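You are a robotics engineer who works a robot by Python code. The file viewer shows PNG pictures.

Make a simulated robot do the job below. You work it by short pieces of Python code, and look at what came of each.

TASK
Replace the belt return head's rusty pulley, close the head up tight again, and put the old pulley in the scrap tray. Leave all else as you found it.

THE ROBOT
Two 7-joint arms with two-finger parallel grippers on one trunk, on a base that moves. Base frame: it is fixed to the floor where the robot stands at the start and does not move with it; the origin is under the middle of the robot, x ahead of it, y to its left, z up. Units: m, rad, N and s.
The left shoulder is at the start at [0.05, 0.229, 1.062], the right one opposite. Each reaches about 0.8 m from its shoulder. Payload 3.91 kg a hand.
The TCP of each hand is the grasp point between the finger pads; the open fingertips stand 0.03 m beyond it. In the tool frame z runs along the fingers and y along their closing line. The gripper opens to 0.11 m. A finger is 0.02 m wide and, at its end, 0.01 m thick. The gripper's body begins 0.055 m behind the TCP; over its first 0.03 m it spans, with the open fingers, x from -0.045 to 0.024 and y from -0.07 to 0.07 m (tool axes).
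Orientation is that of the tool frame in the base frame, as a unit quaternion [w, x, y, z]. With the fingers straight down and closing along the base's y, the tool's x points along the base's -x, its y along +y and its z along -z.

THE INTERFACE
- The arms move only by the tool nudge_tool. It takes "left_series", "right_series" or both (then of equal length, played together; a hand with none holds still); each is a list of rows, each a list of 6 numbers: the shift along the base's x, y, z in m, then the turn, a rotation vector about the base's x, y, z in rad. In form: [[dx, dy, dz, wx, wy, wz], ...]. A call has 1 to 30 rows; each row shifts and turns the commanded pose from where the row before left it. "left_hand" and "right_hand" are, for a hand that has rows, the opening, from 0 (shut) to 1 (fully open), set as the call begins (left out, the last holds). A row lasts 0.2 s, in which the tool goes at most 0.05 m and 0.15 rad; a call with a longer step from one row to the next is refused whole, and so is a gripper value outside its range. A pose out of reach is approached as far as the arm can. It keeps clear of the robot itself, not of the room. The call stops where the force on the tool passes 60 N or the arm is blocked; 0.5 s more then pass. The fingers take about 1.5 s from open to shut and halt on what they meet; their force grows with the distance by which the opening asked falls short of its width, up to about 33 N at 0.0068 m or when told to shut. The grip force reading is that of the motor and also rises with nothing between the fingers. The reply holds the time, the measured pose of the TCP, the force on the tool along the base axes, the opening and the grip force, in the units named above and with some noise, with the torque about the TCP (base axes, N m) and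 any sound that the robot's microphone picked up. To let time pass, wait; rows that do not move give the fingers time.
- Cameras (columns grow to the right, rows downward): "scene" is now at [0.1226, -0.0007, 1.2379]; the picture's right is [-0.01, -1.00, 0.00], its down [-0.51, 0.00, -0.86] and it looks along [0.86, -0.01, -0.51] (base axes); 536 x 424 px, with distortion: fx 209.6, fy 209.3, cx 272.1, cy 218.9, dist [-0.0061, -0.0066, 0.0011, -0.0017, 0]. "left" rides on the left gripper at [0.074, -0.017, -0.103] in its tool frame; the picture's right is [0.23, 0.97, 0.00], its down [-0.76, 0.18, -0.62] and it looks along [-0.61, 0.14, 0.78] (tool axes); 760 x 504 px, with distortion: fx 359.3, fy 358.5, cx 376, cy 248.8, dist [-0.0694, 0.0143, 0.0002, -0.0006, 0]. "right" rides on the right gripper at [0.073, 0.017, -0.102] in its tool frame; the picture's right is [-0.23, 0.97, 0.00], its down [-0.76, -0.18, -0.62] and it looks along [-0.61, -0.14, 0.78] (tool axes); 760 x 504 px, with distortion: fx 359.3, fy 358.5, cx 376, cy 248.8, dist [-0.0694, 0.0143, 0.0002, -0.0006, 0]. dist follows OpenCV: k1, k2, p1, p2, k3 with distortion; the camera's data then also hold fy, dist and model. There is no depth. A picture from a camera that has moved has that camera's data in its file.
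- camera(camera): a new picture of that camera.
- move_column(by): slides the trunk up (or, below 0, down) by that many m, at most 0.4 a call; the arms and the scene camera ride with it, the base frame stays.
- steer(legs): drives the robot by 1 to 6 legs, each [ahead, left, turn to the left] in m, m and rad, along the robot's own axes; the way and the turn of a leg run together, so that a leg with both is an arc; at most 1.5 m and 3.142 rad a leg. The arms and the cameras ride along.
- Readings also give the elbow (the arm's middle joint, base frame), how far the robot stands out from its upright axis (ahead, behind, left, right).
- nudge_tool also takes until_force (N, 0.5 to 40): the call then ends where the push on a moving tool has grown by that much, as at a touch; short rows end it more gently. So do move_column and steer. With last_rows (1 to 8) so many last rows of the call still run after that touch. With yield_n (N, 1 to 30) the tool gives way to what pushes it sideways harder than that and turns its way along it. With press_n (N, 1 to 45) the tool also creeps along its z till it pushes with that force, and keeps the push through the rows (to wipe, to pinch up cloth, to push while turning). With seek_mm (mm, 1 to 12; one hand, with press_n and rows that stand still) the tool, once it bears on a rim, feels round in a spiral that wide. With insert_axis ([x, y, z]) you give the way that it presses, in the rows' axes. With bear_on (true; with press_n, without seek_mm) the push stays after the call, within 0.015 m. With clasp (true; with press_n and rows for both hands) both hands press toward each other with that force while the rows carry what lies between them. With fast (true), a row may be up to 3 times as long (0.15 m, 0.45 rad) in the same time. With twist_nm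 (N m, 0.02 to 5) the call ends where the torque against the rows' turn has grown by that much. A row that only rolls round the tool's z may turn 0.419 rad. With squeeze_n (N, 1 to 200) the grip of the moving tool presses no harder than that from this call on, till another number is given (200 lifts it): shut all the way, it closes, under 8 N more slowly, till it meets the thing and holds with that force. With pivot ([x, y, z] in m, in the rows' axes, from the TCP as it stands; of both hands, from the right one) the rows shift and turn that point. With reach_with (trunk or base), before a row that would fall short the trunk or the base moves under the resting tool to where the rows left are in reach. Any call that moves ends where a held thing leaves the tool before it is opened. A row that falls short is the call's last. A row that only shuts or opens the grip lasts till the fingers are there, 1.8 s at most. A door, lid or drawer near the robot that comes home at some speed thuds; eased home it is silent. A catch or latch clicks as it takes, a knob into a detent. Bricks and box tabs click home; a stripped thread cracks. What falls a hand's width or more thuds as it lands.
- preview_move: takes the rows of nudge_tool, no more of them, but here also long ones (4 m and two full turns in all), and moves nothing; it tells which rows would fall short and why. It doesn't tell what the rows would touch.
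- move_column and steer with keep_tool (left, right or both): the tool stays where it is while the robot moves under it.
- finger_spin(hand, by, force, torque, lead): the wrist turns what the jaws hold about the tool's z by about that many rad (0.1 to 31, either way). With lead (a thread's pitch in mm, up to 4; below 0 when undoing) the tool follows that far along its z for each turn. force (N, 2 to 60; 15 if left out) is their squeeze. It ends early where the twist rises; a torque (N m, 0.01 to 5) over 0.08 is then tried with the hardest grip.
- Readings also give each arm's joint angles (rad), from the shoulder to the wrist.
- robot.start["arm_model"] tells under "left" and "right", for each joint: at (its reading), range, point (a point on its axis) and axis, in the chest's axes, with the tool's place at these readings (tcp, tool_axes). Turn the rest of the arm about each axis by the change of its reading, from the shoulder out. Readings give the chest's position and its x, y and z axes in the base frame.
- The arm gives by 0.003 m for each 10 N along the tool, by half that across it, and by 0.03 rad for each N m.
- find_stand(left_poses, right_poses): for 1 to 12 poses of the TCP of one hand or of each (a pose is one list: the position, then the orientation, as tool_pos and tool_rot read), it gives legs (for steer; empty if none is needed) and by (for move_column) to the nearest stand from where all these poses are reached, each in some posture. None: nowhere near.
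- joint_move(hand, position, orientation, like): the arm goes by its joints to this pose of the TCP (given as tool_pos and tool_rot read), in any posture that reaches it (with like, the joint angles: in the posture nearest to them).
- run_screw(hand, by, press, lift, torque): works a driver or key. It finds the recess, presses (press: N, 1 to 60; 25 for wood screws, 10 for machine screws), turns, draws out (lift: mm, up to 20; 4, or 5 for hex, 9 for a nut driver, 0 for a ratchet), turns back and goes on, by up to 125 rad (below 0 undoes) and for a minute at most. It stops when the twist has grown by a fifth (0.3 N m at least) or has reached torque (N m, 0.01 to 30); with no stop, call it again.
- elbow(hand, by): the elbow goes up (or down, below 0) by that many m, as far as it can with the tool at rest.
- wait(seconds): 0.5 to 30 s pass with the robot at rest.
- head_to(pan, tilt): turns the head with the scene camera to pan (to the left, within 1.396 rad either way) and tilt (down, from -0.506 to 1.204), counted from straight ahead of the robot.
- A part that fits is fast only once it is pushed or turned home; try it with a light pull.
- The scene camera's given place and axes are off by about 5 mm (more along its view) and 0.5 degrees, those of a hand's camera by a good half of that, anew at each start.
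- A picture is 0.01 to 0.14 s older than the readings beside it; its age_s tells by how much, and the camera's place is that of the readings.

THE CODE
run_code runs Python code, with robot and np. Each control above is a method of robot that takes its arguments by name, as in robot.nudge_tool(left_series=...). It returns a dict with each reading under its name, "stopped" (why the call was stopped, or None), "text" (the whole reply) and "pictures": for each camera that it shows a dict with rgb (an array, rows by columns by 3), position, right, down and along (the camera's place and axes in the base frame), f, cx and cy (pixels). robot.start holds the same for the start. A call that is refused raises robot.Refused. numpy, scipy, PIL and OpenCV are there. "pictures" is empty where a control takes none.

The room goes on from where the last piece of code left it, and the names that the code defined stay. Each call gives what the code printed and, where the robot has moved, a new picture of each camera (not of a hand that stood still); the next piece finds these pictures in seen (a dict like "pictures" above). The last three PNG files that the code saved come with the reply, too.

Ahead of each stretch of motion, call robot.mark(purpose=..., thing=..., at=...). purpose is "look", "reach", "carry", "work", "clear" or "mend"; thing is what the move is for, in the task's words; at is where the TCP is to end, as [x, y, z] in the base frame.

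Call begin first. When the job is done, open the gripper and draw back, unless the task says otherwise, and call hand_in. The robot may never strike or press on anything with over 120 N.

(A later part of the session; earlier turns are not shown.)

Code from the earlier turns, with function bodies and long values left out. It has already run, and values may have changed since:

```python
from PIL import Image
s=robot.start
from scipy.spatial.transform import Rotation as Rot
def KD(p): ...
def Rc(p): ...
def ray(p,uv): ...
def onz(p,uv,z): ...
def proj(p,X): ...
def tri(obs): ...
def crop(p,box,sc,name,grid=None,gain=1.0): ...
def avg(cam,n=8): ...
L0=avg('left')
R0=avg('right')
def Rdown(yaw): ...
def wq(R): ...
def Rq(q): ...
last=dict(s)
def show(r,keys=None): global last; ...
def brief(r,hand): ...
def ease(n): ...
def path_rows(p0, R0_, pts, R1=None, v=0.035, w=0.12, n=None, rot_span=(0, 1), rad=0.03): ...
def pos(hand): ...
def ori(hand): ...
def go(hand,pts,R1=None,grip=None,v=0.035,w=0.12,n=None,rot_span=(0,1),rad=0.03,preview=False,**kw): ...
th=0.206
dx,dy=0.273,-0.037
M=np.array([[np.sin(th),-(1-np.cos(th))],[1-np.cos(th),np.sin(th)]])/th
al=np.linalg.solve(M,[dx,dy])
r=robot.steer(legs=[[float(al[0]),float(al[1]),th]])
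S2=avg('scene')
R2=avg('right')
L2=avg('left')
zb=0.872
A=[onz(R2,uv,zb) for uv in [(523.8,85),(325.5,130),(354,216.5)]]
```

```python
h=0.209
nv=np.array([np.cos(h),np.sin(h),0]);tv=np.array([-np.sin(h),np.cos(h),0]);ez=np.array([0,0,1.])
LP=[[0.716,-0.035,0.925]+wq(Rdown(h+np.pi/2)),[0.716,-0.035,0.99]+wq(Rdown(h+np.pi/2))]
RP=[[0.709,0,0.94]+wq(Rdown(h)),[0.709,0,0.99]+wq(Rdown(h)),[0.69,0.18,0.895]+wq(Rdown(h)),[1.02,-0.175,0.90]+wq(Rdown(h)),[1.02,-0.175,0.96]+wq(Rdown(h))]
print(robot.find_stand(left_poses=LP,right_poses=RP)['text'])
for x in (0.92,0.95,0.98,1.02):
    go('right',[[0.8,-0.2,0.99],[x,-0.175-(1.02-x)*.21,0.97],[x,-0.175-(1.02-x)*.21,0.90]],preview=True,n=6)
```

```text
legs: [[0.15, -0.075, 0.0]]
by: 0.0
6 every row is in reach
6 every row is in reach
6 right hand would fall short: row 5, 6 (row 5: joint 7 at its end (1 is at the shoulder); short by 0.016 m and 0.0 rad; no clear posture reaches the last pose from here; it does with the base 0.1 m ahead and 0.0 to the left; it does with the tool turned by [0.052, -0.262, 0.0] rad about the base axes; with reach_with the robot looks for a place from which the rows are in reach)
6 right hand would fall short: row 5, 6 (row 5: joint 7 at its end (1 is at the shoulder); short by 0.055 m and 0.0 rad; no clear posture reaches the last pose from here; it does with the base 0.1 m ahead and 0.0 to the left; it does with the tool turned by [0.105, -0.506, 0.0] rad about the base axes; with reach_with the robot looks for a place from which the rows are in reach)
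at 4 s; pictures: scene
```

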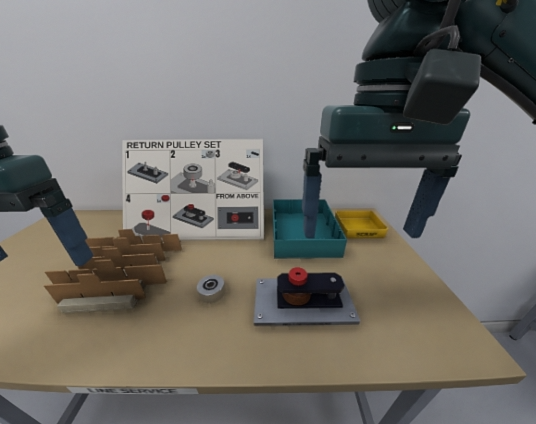

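```python
def prev(hand,poses,off=np.zeros(3)):
    p=pos(hand);R=ori(hand);rows=[]
    for X,Y in poses:
        X=np.array(X)-off; Rn=Rdown(Y) if np.isscalar(Y) else Y
        rows.append(list(map(float,np.r_[X-p,(Rn*R.inv()).as_rotvec()])));p=X;R=Rn
    r=robot.preview_move(**{hand+'_series':rows});print(hand,r['text']);return r
off=0.085*nv
for y in (0,-0.5,-1.0,-np.pi/2):
    print(y)
    prev('right',[([0.709,0,0.99],h+y),([0.709,0,0.94],h+y),([0.709,0,0.99],h+y),([0.72,-0.2,0.89],h+y),([0.709,0,0.99],h+y),([0.709,0,0.91],h+y),([0.709,0,0.98],h+y),([1.025,-0.175,0.97],h+y),([1.025,-0.175,0.90],h+y)],off)
    prev('right',[([0.709,0,0.99],h+y),([1.025,-0.175,0.97],h+y),([0.69,0.18,0.97],h+y),([0.69,0.18,0.89],h+y),([0.69,0.18,0.97],h+y),([0.709,0,0.97],h+y),([0.709,0,0.91],h+y)],off)
r=prev('left',[([0.66,0.25,1.0],h+np.pi/2),([0.716,-0.035,0.99],h+np.pi/2),([0.716,-0.035,0.925],h+np.pi/2),([0.716,-0.035,0.99],h+np.pi/2),([0.6,0.35,1.02],h+np.pi/2)],off)
print(r)
```

```text
0
right every row is in reach
right every row is in reach
-0.5
right every row is in reach
right every row is in reach
-1.0
right every row is in reach
right every row is in reach
-1.5707963267948966
right every row is in reach
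right every row is in reach
left left hand would fall short: row 2, 3, 4, 5 (row 2: the arm would meet the other arm; short by 0.092 m and 0.0 rad; another posture of the arm reaches the last pose; with reach_with the robot looks for a place from which the rows are in reach)
{'stopped': None, 'text': 'left hand would fall short: row 2, 3, 4, 5 (row 2: the arm would meet the other arm; short by 0.092 m and 0.0 rad; another posture of the arm reaches the last pose; with reach_with the robot looks for a place from which the rows are in reach)', 'left hand would fall short': 'row 2, 3, 4, 5 (row 2: the arm would meet the other arm; short by 0.092 m and 0.0 rad; another posture of the arm reaches the last pose; with reach_with the robot looks for a place from which the rows are in reach)', 'pictures': {}}
at 4 s; pictures: scene
```

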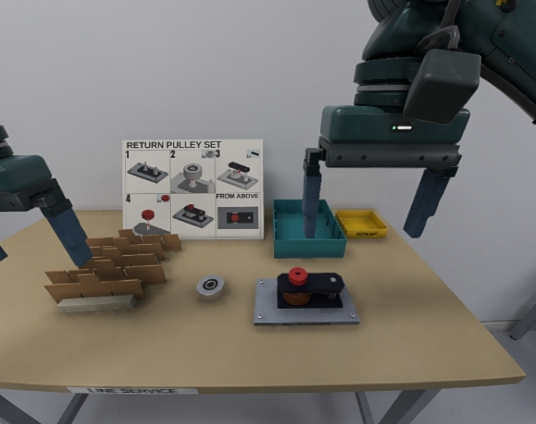

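```python
robot.mark(purpose='reach',thing='belt return head',at=[0.705,-0.054,1.124])
r=robot.head_to(pan=-0.05,tilt=0.9)
r=robot.steer(legs=[[0.085,0,0]]);show(r)
S3=avg('scene');R3=avg('right');L3=avg('left')
crop(R3,(280,0,560,170),5,'a.png',10,gain=1.4)
```

```text
time: 6.5
left_tool_pos: [0.6246, 0.3435, 1.0801]
left_tool_rot: [0.001, -0.103, 0.995, 0.0]
left_ft_force: [0.2, 0.6, -0.3]
left_ft_torque: [-0.01, 0.02, 0.0]
left_grip_width: 0.1099
left_grip_force: 0.0
left_joint angles: [2.197, 1.171, -1.576, 1.997, -1.086, 1.974, -2.215]
left_elbow: [0.4073, 0.5111, 1.1428]
right_tool_pos: [0.7044, -0.0552, 1.1238]
right_tool_rot: [0.0, -0.103, 0.995, 0.001]
right_ft_force: [0.1, -0.6, -0.1]
right_ft_torque: [-0.02, 0.01, 0.02]
right_grip_width: 0.1099
right_grip_force: 0.1
right_joint angles: [1.97, 0.541, -1.176, 1.848, -1.026, 2.011, -1.637]
right_elbow: [0.7244, -0.3213, 1.1766]
trunk travel left (down, up): [-0.282, 0.221]
robot x, y, heading: [0.354, -0.0202, 0.205]
stands out: [0.388, 0.295, 0.569, 0.439]
chest position: [0.3523, -0.0197, 1.0621]
chest axes: [[0.9788, 0.2051, -0.0003], [-0.2051, 0.9788, 0.0], [0.0003, 0.0001, 1.0]]
head pan, tilt: [-0.051, 0.899]
at 7 s; pictures: scene, right, left, a.png
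```

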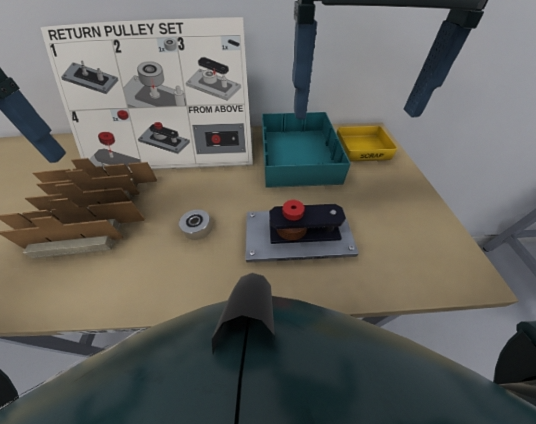

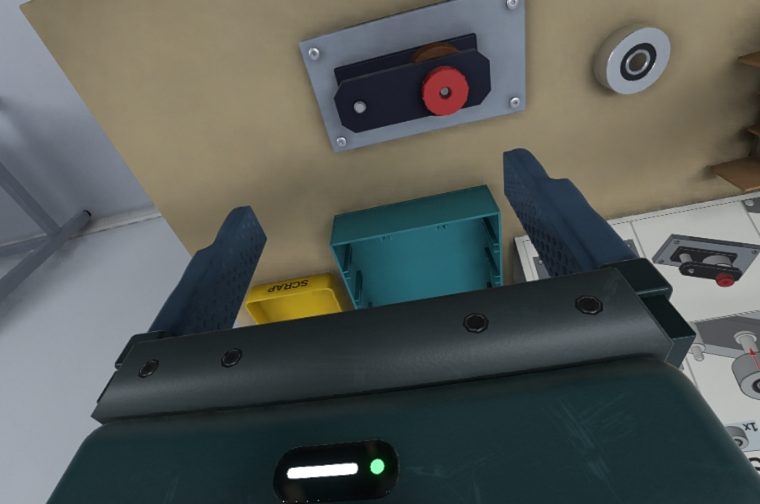

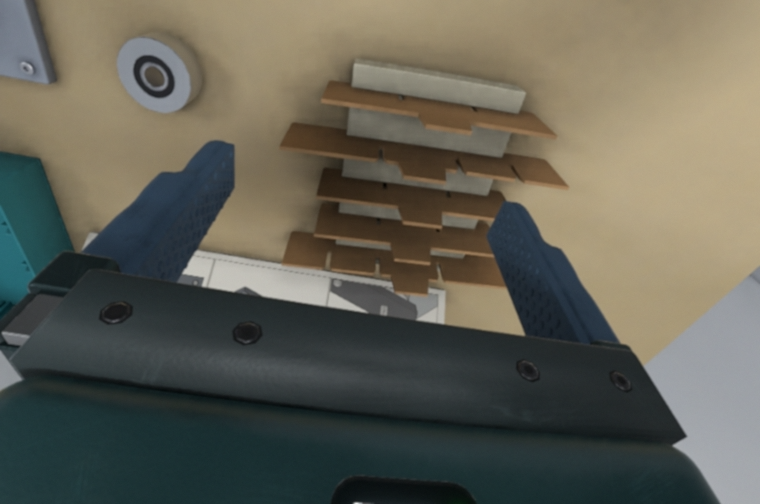

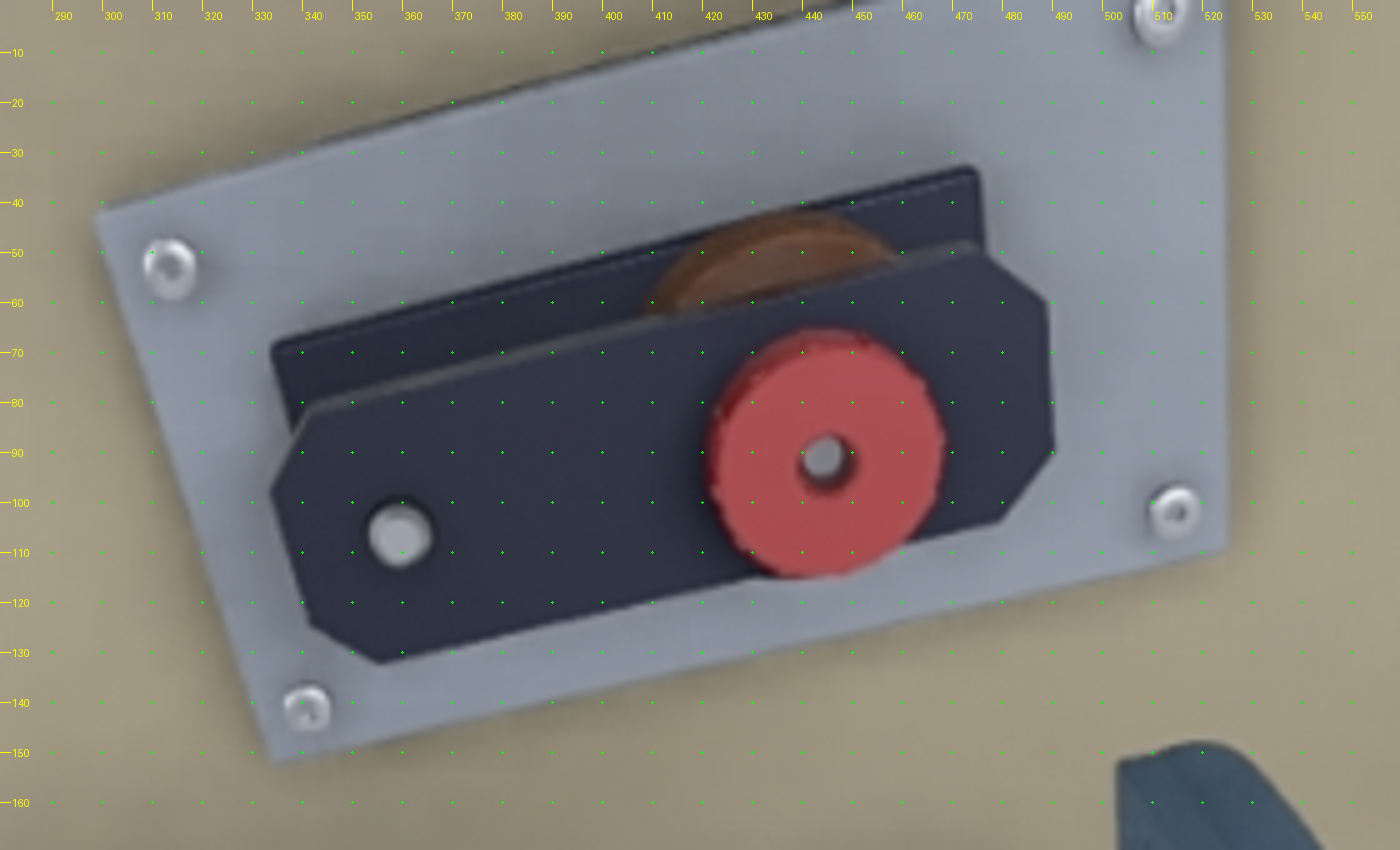

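```python
F={'nut':[(455,184.5),(445.2,92.2)],'pin':[(380.3,191.3),(359.5,106.7)],'FR':[(325.5,130),(298.5,42.5)],'BR':[(354,216.5),(333.7,152.3)],
'sFR':[(339,139.8),(313.5,53.3)],'sBR':[(360.5,208.7),(341,141.8)],'sFL':[(513.5,100.3),(512.5,2.5)],
'p1':[(358,183.5),(333.5,98)],'p2':[(364.3,204),(341.5,124.5)],'p3':[(376,210.2),(355.5,132.3)],'p4':[(483.5,188.5),(479.8,103.7)],'p5':[(493.3,177.8),(490.5,89.8)],'p6':[(492.2,155.5),(489,60)]}
for k,v in F.items(): print(k,tri([(R2,v[0]),(R3,v[1])]))
for i in range(3):
    p=robot.camera(camera='right')['pictures']['right'];print(p['position'],p['along'],p['right'])
crop(R3,(580,10,690,110),9,'b.png',10)
crop(R3,(230,230,400,340),7,'c.png',10)
crop(S3,(250,100,420,200),8,'a.png',10)
```

```text
nut (array([ 0.7054, -0.0007,  0.9338]), [array([-0.2,  0. ]), array([ 0.2, -0. ])])
pin (array([ 0.72  , -0.069 ,  0.9179]), [array([-0.1,  0. ]), array([ 0.1, -0. ])])
FR (array([ 0.6771, -0.1236,  0.8644]), [array([ 0., -0.]), array([-0.,  0.])])
BR (array([ 0.7816, -0.1008,  0.868 ]), [array([-0.3,  0.1]), array([ 0.4, -0.1])])
sFR (array([ 0.6854, -0.11  ,  0.871 ]), [array([-0.1,  0. ]), array([ 0.1, -0. ])])
sBR (array([ 0.7695, -0.0922,  0.87  ]), [array([-0.1,  0. ]), array([ 0.2, -0. ])])
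sFL (array([0.6491, 0.0621, 0.8687]), [array([-0.3,  0. ]), array([ 0.3, -0. ])])
p1 (array([ 0.7135, -0.0906,  0.9132]), [array([-0.2,  0.1]), array([ 0.2, -0. ])])
p2 (array([ 0.7357, -0.0854,  0.9153]), [array([-0.3,  0.1]), array([ 0.3, -0.1])])
p3 (array([ 0.7427, -0.0737,  0.9162]), [array([-0.1,  0. ]), array([ 0.2, -0. ])])
p4 (array([0.72  , 0.0324, 0.9159]), [array([0.1, 0. ]), array([-0.1,  0. ])])
p5 (array([0.7088, 0.0402, 0.9152]), [array([-0.1,  0. ]), array([0.1, 0. ])])
p6 (array([0.6858, 0.0353, 0.915 ]), [array([0., 0.]), array([-0.,  0.])])
[ 0.628  -0.0536  1.2256] [ 0.6232 -0.0135 -0.782 ] [0.024  0.9997 0.0018]
[ 0.628  -0.0536  1.2256] [ 0.6232 -0.0135 -0.782 ] [0.024  0.9997 0.0018]
[ 0.628  -0.0536  1.2256] [ 0.6232 -0.0135 -0.782 ] [0.024  0.9997 0.0018]
at 7 s; pictures: b.png, c.png, a.png
```

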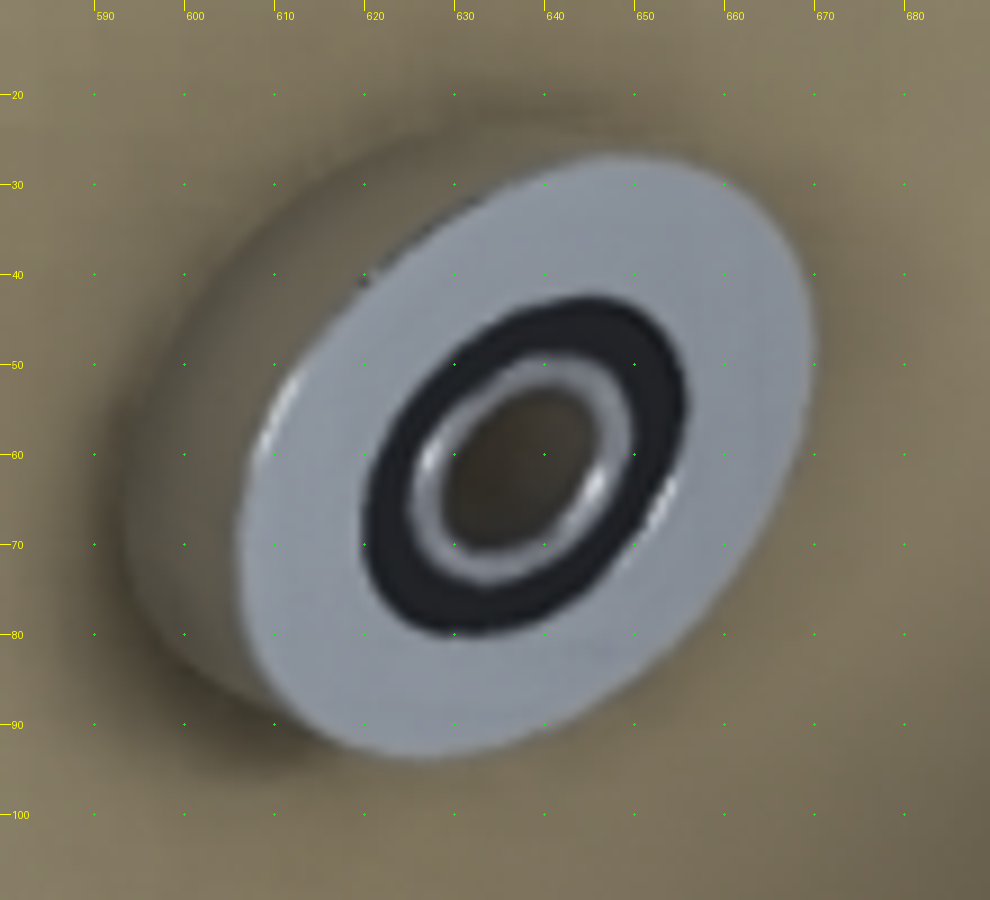

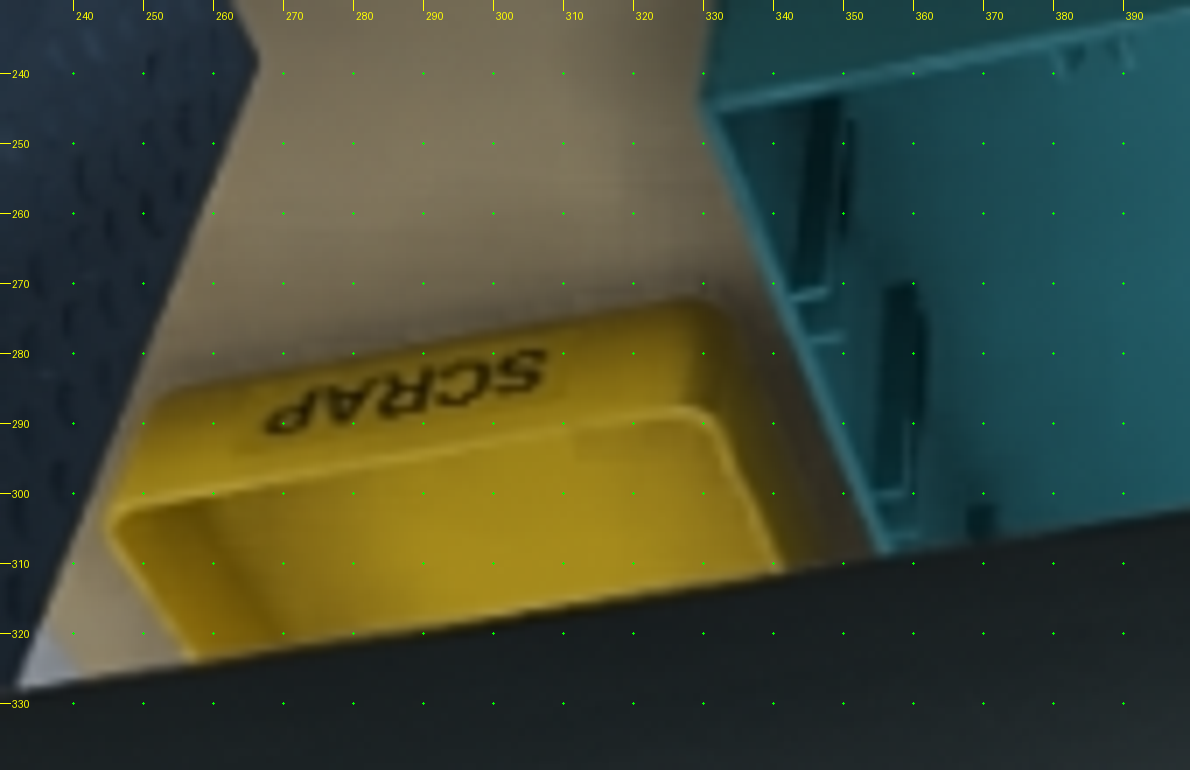

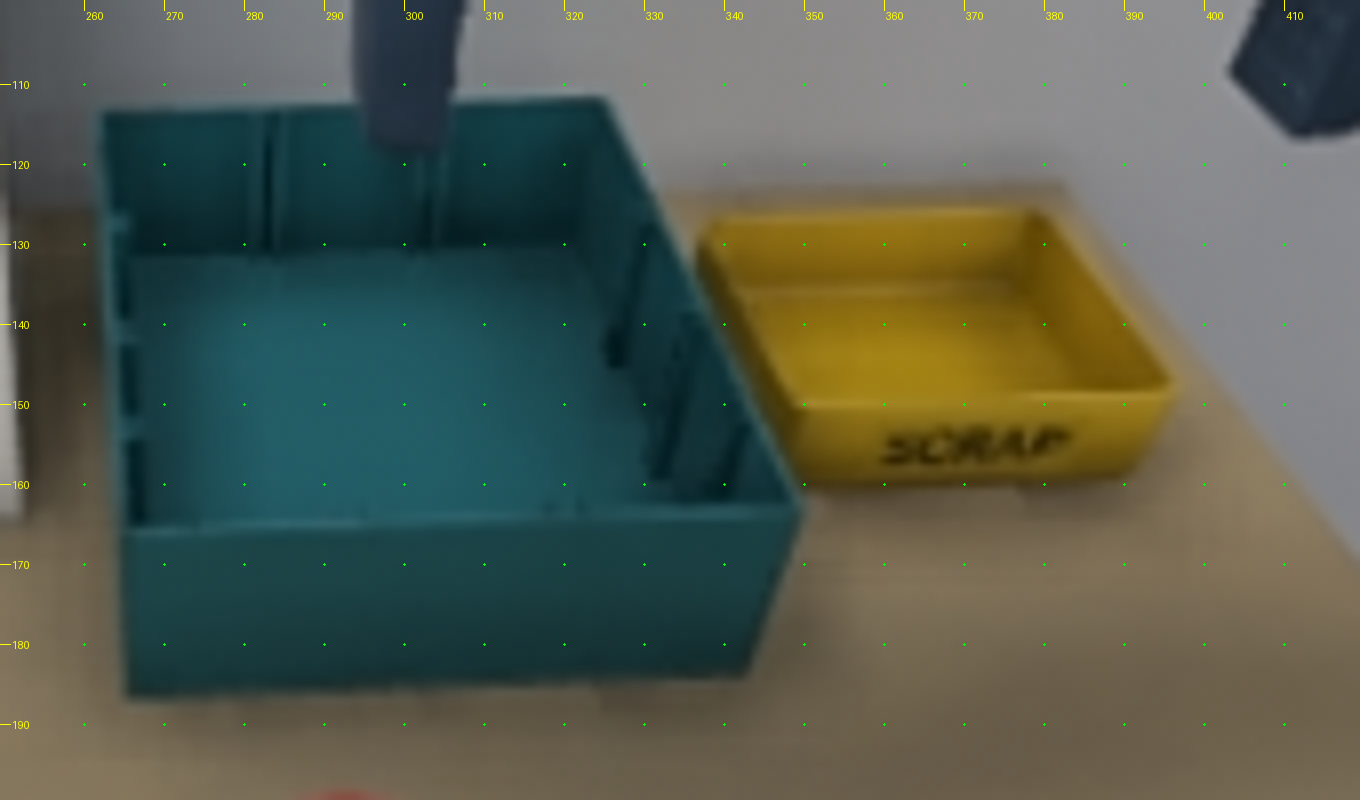

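```python
pairs={'right':[(R0,s['right_tool_pos'],s['right_tool_rot']),(R2,[0.6215,-0.0716,1.1246],[0.0,-0.104,0.995,0.001]),(R3,last['right_tool_pos'],last['right_tool_rot'])],
'left':[(L0,s['left_tool_pos'],s['left_tool_rot']),(L2,[0.5423,0.3278,1.0797],[0.001,-0.104,0.995,0.0]),(L3,last['left_tool_pos'],last['left_tool_rot'])]}
def snap(hand,n=6):
    p=avg(hand,n);pairs[hand].append(({k:v for k,v in p.items() if k!='rgb'},last[hand+'_tool_pos'],last[hand+'_tool_rot']));return p
YR=h-1.1
robot.mark(purpose='reach',thing='red thumb nut of the belt return head',at=[0.7054,-0.0007,0.948])
r=go('right',[[0.7054,-0.0007,1.02],[0.7054,-0.0007,0.98]],Rdown(YR),grip=0.55,rad=0.04)
R4=snap('right');S4=avg('scene')
print(r['pictures'].keys())
crop(R4,(0,0,760,400),2,'a.png',20,gain=1.4)
```

```text
t 9.3 stop None pos [0.7045, -0.0008, 0.9797] rot [0.002, 0.429, 0.903, -0.002] F [0.1, -0.2, -0.5] T [0.02, 0.03, -0.02] w 0.0608 gf 0.1 q [2.032, 0.466, -1.691, 2.005, -1.161, 1.491, -0.552]
    right joints allow a turn about the tool's z of : [4.363, -2.443]
dict_keys([])
at 9 s; pictures: scene, right, a.png
```

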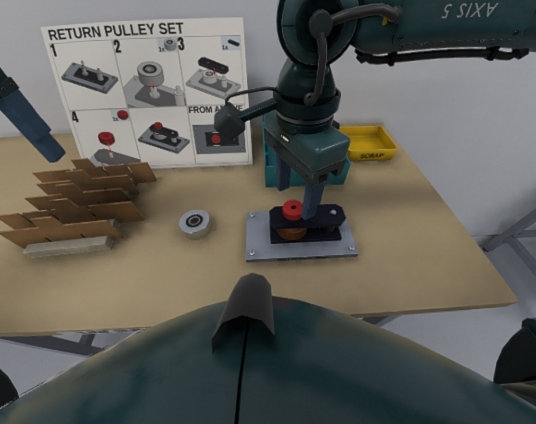

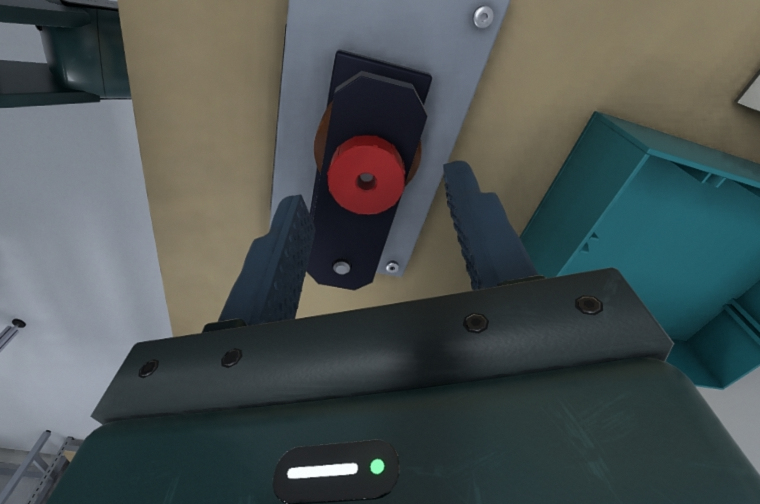

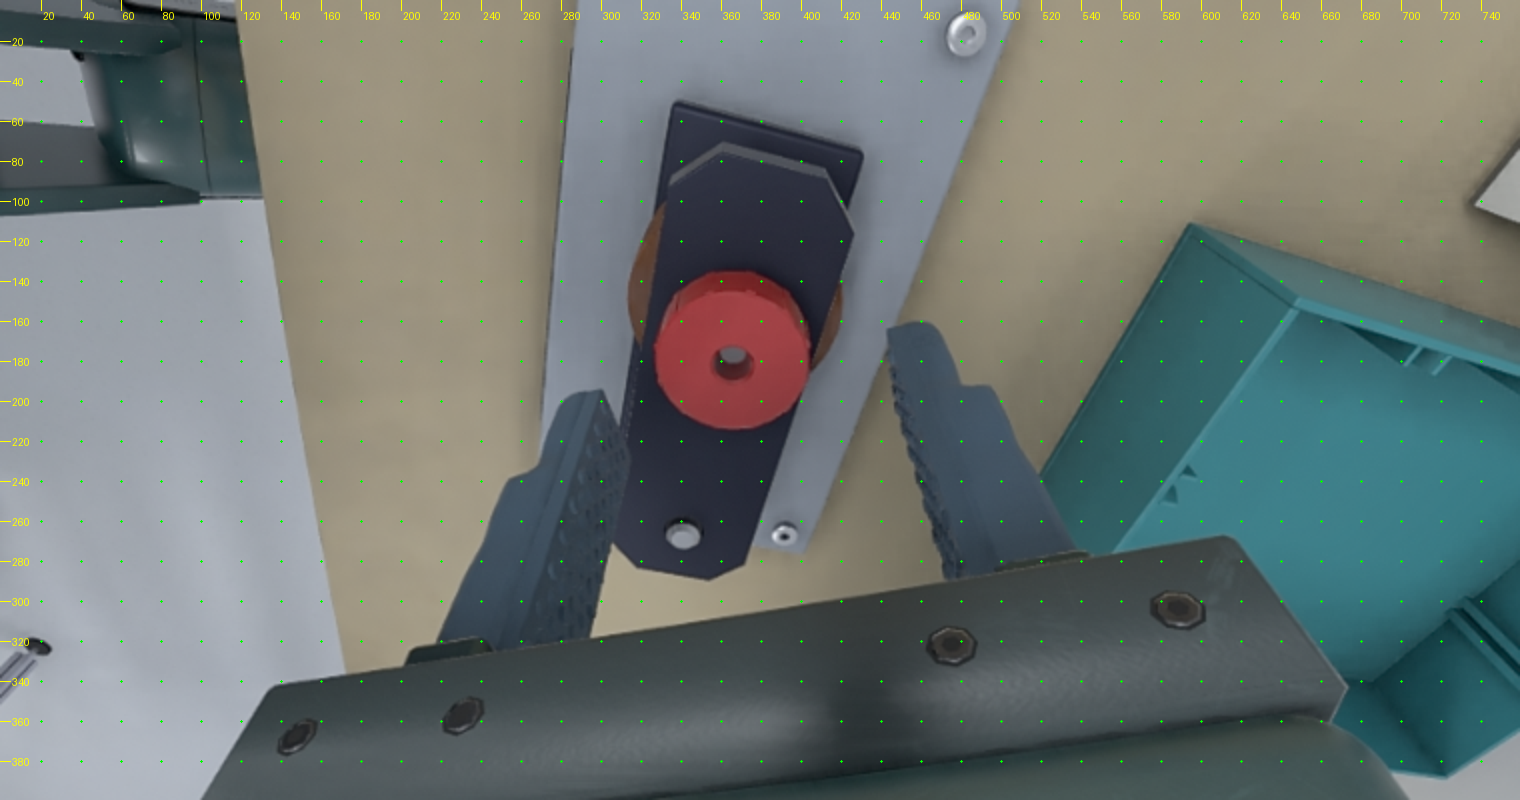

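```python
crop(R4,(300,0,510,220),5,'a.png',10,gain=1.5)
crop(R4,(270,150,490,300),6,'b.png',10,gain=1.5)
im1=crop(R3,(215,190,285,260),9,'t.png',10,gain=1.5);im2=crop(R3,(485,135,555,205),9,'t.png',10,gain=1.5)
Image.fromarray(np.hstack([np.array(im1),np.array(im2)])).save('c.png')
import os;os.remove('t.png')
for hand in pairs:
  for p,tp,tq in pairs[hand]:
    R=Rq(tq);print(hand,R.inv().apply(p['position']-np.array(tp)),(R.inv()*Rot.from_matrix(Rc(p))).as_rotvec())
```

```text
right [ 0.0735  0.0171 -0.102 ] [-0.4801 -0.6027  1.7242]
right [ 0.0728  0.0171 -0.101 ] [-0.4783 -0.6019  1.725 ]
right [ 0.0744  0.0174 -0.1018] [-0.4782 -0.6035  1.7244]
right [ 0.0729  0.0167 -0.1019] [-0.4813 -0.6025  1.7263]
left [ 0.0739 -0.0168 -0.1021] [-0.5681 -0.4542  1.2867]
left [ 0.0735 -0.0166 -0.1021] [-0.5672 -0.4488  1.2871]
left [ 0.0727 -0.0161 -0.1024] [-0.5669 -0.4503  1.2874]
at 9 s; pictures: a.png, b.png, c.png
```

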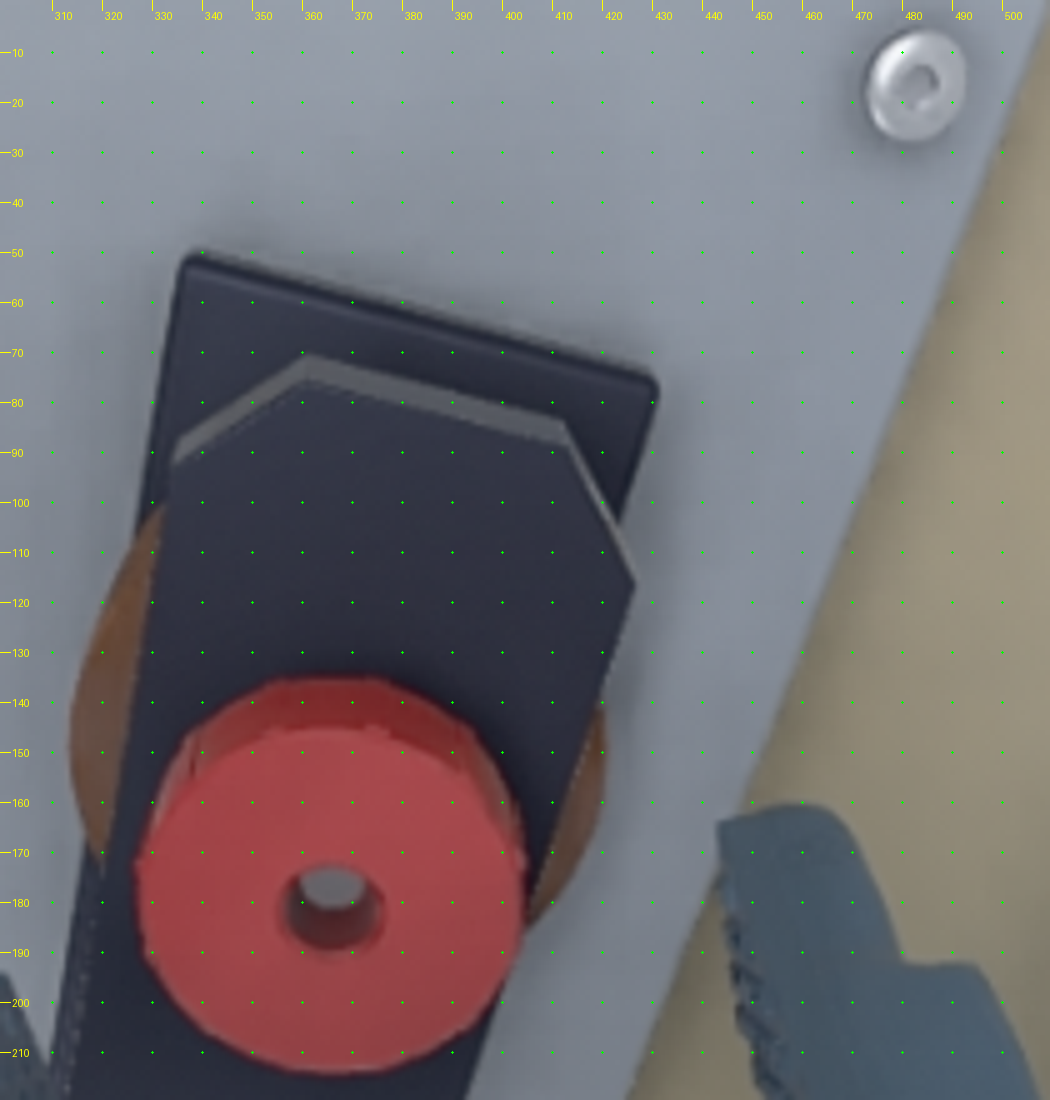

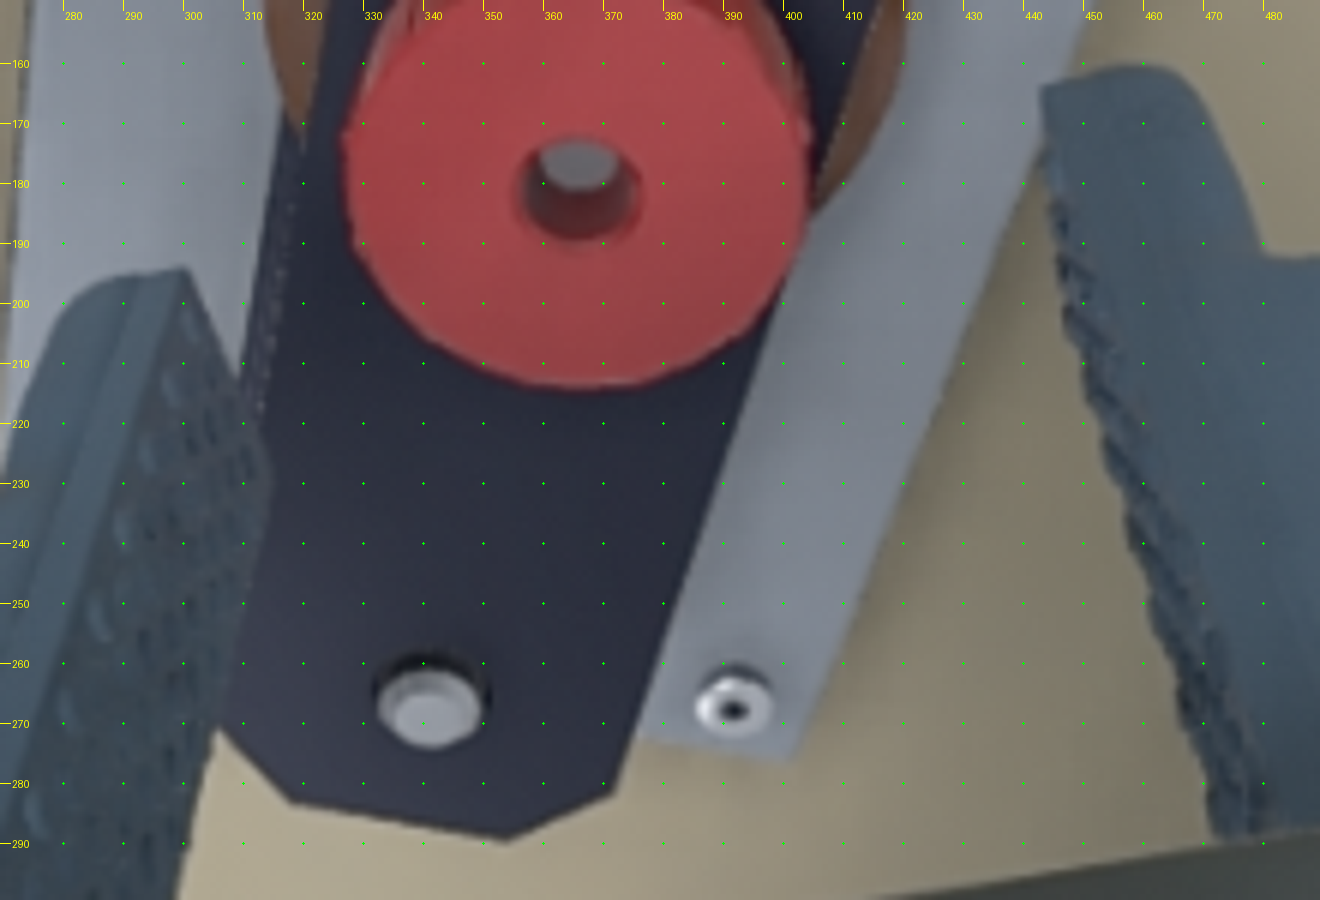

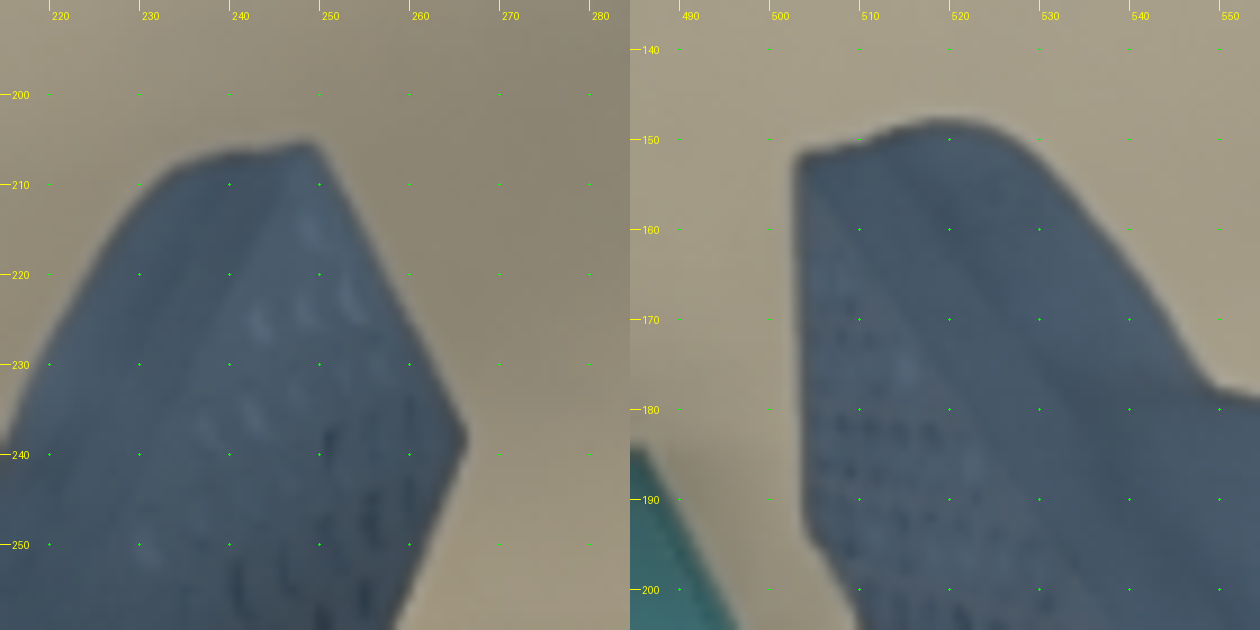

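```python
from scipy.optimize import least_squares
def mount(hand):
    T=[];Rs=[]
    for p,tp,tq in pairs[hand]:
        Rs.append((Rq(tq).inv()*Rot.from_matrix(Rc(p))).as_quat())
    Rm=Rot.from_quat(Rs).mean()
    for p,tp,tq in pairs[hand]:
        R=Rot.from_matrix(Rc(p))*Rm.inv();T.append(R.inv().apply(p['position']-np.array(tp)))
    return np.mean(T,0),Rm
MT={k:mount(k) for k in pairs}
def toolpose(p,hand):
    t,Rm=MT[hand];R=Rot.from_matrix(Rc(p))*Rm.inv();return p['position']-R.apply(t),R
CAL={'right':np.zeros(6),'left':np.zeros(6)}
def corr(p,hand,c=None):
    c=CAL[hand] if c is None else c
    tp,R=toolpose(p,hand);q=dict(p)
    q['position']=p['position']+R.apply(c[:3])
    M=(Rot.from_rotvec(R.apply(c[3:6]))*Rot.from_matrix(Rc(p))).as_matrix()
    q['right'],q['down'],q['along']=M.T;return q
V={'R2':(R2,'right'),'R3':(R3,'right'),'R4':(R4,'right')}
OBS={k:{'R2':v[0],'R3':v[1]} for k,v in F.items()}
for k,uv in {'nut':(365.8,181.5),'pin':(341.2,269.2),'BR':(402,276.7),'sBR':(391.7,267.7),'p1':(318,283.3),'p2':(354,289.8),'p3':(371.8,281.8),'p4':(426.7,116.5),'p5':(412.3,88.5),'p6':(360.7,75.2)}.items(): OBS[k]['R4']=uv
OBS['sBL']={'R3':(514.8,102),'R4':(483.3,17)}
OBS['new']={'R2':(621.5,147),'R3':(637.6,61.4)}
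FING=[('R3',0.1099,(1,-1),(249.7,205)),('R3',0.1099,(-1,-1),(266.7,238.3)),('R3',0.1099,(1,1),(502.7,151.5)),('R3',0.1099,(-1,1),(503.7,193)),('R4',0.0607,(1,-1),(300.3,193.7)),('R4',0.0607,(1,1),(442.7,163.8))]
def BA(hands=('right',),verbose=True):
    names=[k for k in OBS if len(OBS[k])>1]
    X0=[tri([(V[v][0],uv) for v,uv in OBS[k].items()])[0] for k in names]
    def un(x): return {'right':x[:6],'left':x[6:12]},x[12:15],x[15:].reshape(-1,3)
    def res(x,pr=False):
        c,f,X=un(x);C={v:corr(p,hd,c[hd]) for v,(p,hd) in V.items()};r=[]
        for k,Xk in zip(names,X):
            e=[proj(C[v],Xk)[0]-uv for v,uv in OBS[k].items()]
            if pr: print(k,Xk,np.round(np.ravel(e),1))
            r+=list(np.ravel(e)/0.4)
        for v,w,(sx,sy),uv in FING:
            tp,R=toolpose(*V[v]);e=proj(C[v],tp+R.apply([sx*f[0],sy*(w/2+f[2]),f[1]]))[0]-uv
            if pr: print(v,np.round(e,1))
            r+=list(e/0.5)
        for hd in c: r+=list(c[hd][:3]/0.003)+list(c[hd][3:]/0.005)
        r+=[(f[0]-0.01)/0.002,(f[1]-0.03)/0.002,f[2]/0.0005]
        return np.array(r)
    o=least_squares(res,np.r_[CAL['right'],CAL['left'],0.01,0.03,0,np.ravel(X0)],x_scale=0.001,loss='soft_l1',f_scale=2)
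    res(o.x,verbose);c,f,X=un(o.x)
    sd=np.sqrt(np.diag(np.linalg.inv(o.jac.T@o.jac)))
    print('cal',c,'finger',f,'sd',sd[:18])
    CAL.update(c);return dict(zip(names,X)),f
PT,fg=BA();print(toolpose(R4,'right')[0],MT['right'][0])
```

```text
nut [ 0.6998 -0.001   0.938 ] [-0.2  0.4  0.   0.  -0.1 -0.2]
pin [ 0.7143 -0.0691  0.9229] [-0.1  0.6 -0.1  0.2 -0.3 -0.3]
FR [ 0.6714 -0.1238  0.8681] [ 0.1 -0.  -0.1  0. ]
BR [ 0.7771 -0.1013  0.8698] [-0.3  0.1  0.3  0.2 -0.2 -0.1]
sFR [ 0.6798 -0.1102  0.8746] [-0.1  0.   0.  -0. ]
sBR [ 0.7631 -0.0924  0.8748] [-0.1  0.   0.  -0.3  0.2  0.1]
sFL [0.6437 0.062  0.8716] [-0.2  0.   0.2 -0. ]
p1 [ 0.707  -0.0905  0.9191] [-0.1  0.2  0.  -0.5  0.2  0.1]
p2 [ 0.73   -0.0855  0.9193] [-0.2  0.2  0.2 -0.1 -0.  -0. ]
p3 [ 0.7373 -0.0738  0.9194] [-0.1 -0.   0.1 -0.1  0.   0. ]
p4 [0.7147 0.0324 0.919 ] [ 0.2  0.1 -0.2  0.2 -0.1 -0.1]
p5 [0.703  0.0402 0.9183] [ 0.1 -0.3  0.1 -0.4  0.3  0.3]
p6 [0.6801 0.0353 0.9184] [ 0.2 -0.2  0.  -0.3  0.2  0.2]
sBL [0.7265 0.0787 0.8745] [-0.   0.3 -0.1 -0.1]
new [0.6875 0.1819 0.8825] [-0.1 -0.   0.1  0. ]
R3 [-0.5  0. ]
R3 [0.2 0.4]
R3 [0. 0.]
R3 [ 0.  -0.5]
R4 [0.4 0. ]
R4 [-0.3  0. ]
cal {'right': array([ 0.0049,  0.0022, -0.0037,  0.0031,  0.0017,  0.0012]), 'left': array([ 0., -0., -0., -0., -0., -0.])} finger [0.0097 0.0315 0.0005] sd [0.0006 0.0004 0.0019 0.0023 0.0019 0.0013 0.003  0.003  0.003  0.005
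 0.005  0.005  0.0001 0.0019 0.0002 0.0002 0.0004 0.0021]
[ 0.7046 -0.0015  0.98  ] [ 0.0734  0.0171 -0.1017]
at 9 s; pictures: none, as the robot has not moved
```

```python
def now(hand): return toolpose(robot.camera(camera=hand)['pictures'][hand],hand)
def pos(hand): return now(hand)[0]
def ori(hand): return now(hand)[1]
def state(hand):
    p,R=now(hand);e=(R*Rdown(0).inv()).as_euler('ZYX');print(hand,'TCP',p,'yaw',round(e[0],4),'z axis',R.apply([0,0,1]))
AX=np.array([0.6998,-0.001,0])
r=go('right',[AX+0.972*ez,AX+0.9535*ez],Rdown(YR),grip=0.44,v=0.012,rad=0.006)
state('right');R5=snap('right')
crop(R5,(270,130,490,320),5,'a.png',10,gain=1.5)
print(proj(corr(R5,'right'),PT['nut']))
```

```text
t 10.3 stop None pos [0.6991, -0.0005, 0.9543] rot [-0.004, 0.433, 0.901, 0.0] F [0.2, -0.2, -0.5] T [-0.02, 0.02, 0.02] w 0.0488 gf 0.0 q [1.991, 0.466, -1.719, 2.047, -1.21, 1.442, -0.511]
    right joints allow a turn about the tool's z of : [4.189, -2.443]
right TCP [ 0.6969 -0.001   0.9545] yaw -0.8954 z axis [-0.0073  0.002  -1.    ]
[[381.2113 220.1193]]
at 10 s; pictures: scene, right, a.png
```

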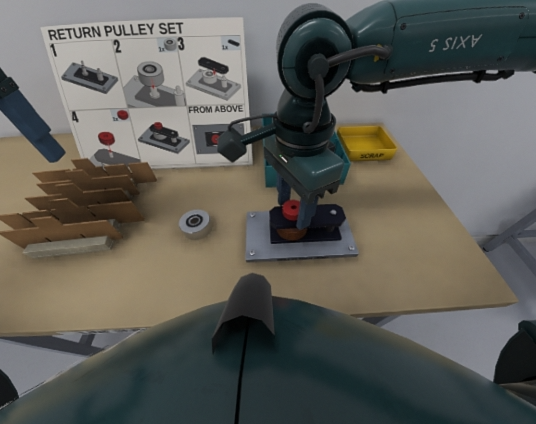

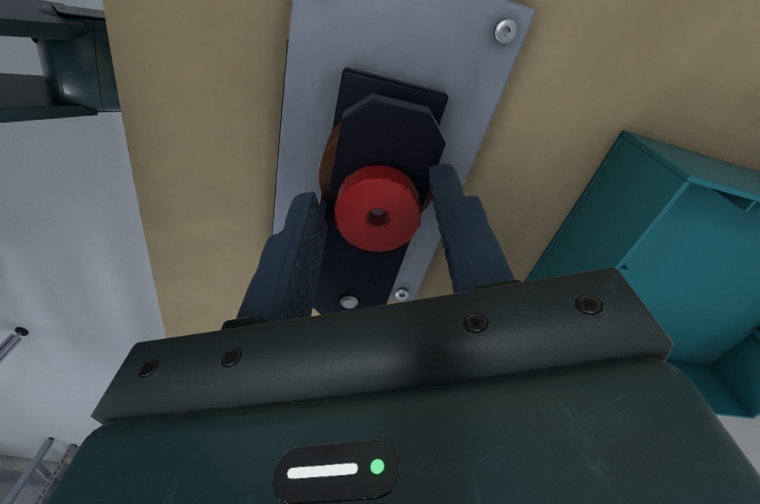

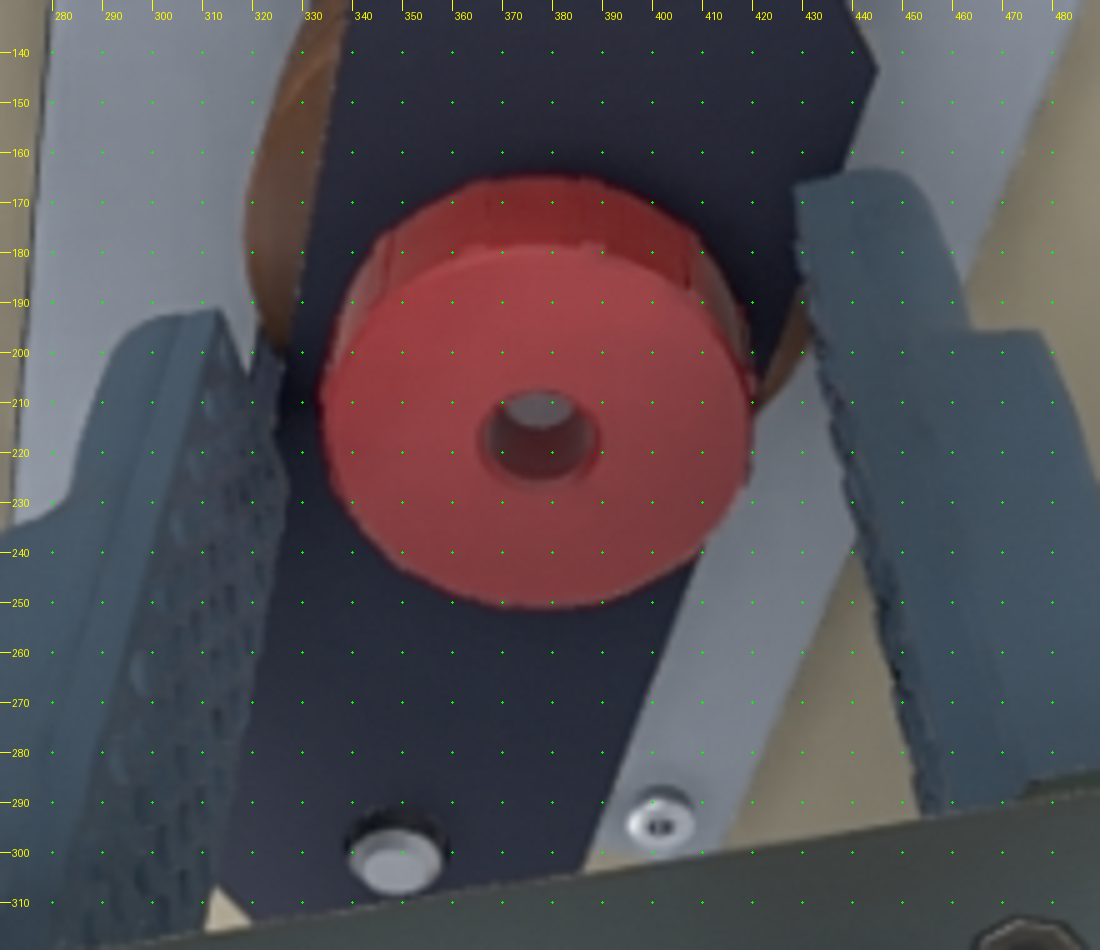

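```python
TP={'R2':([0.6215,-0.0716,1.1246],[0.0,-0.104,0.995,0.001]),'R3':([0.7044,-0.0552,1.1238],[0.0,-0.103,0.995,0.001]),'R4':([0.7045,-0.0008,0.9797],[0.002,0.429,0.903,-0.002]),'R5':(last['right_tool_pos'],last['right_tool_rot'])}
V['R5']=(R5,'right')
crop(R5,(310,0,545,170),5,'a.png',10,gain=1.5)
for i in range(3): state('right')
print(toolpose(R5,'right')[0])
```

```text
right TCP [ 0.6969 -0.001   0.9545] yaw -0.8954 z axis [-0.0073  0.002  -1.    ]
right TCP [ 0.6969 -0.001   0.9545] yaw -0.8954 z axis [-0.0073  0.002  -1.    ]
right TCP [ 0.6969 -0.001   0.9545] yaw -0.8954 z axis [-0.0073  0.002  -1.    ]
[ 0.6969 -0.001   0.9545]
at 10 s; pictures: a.png
```

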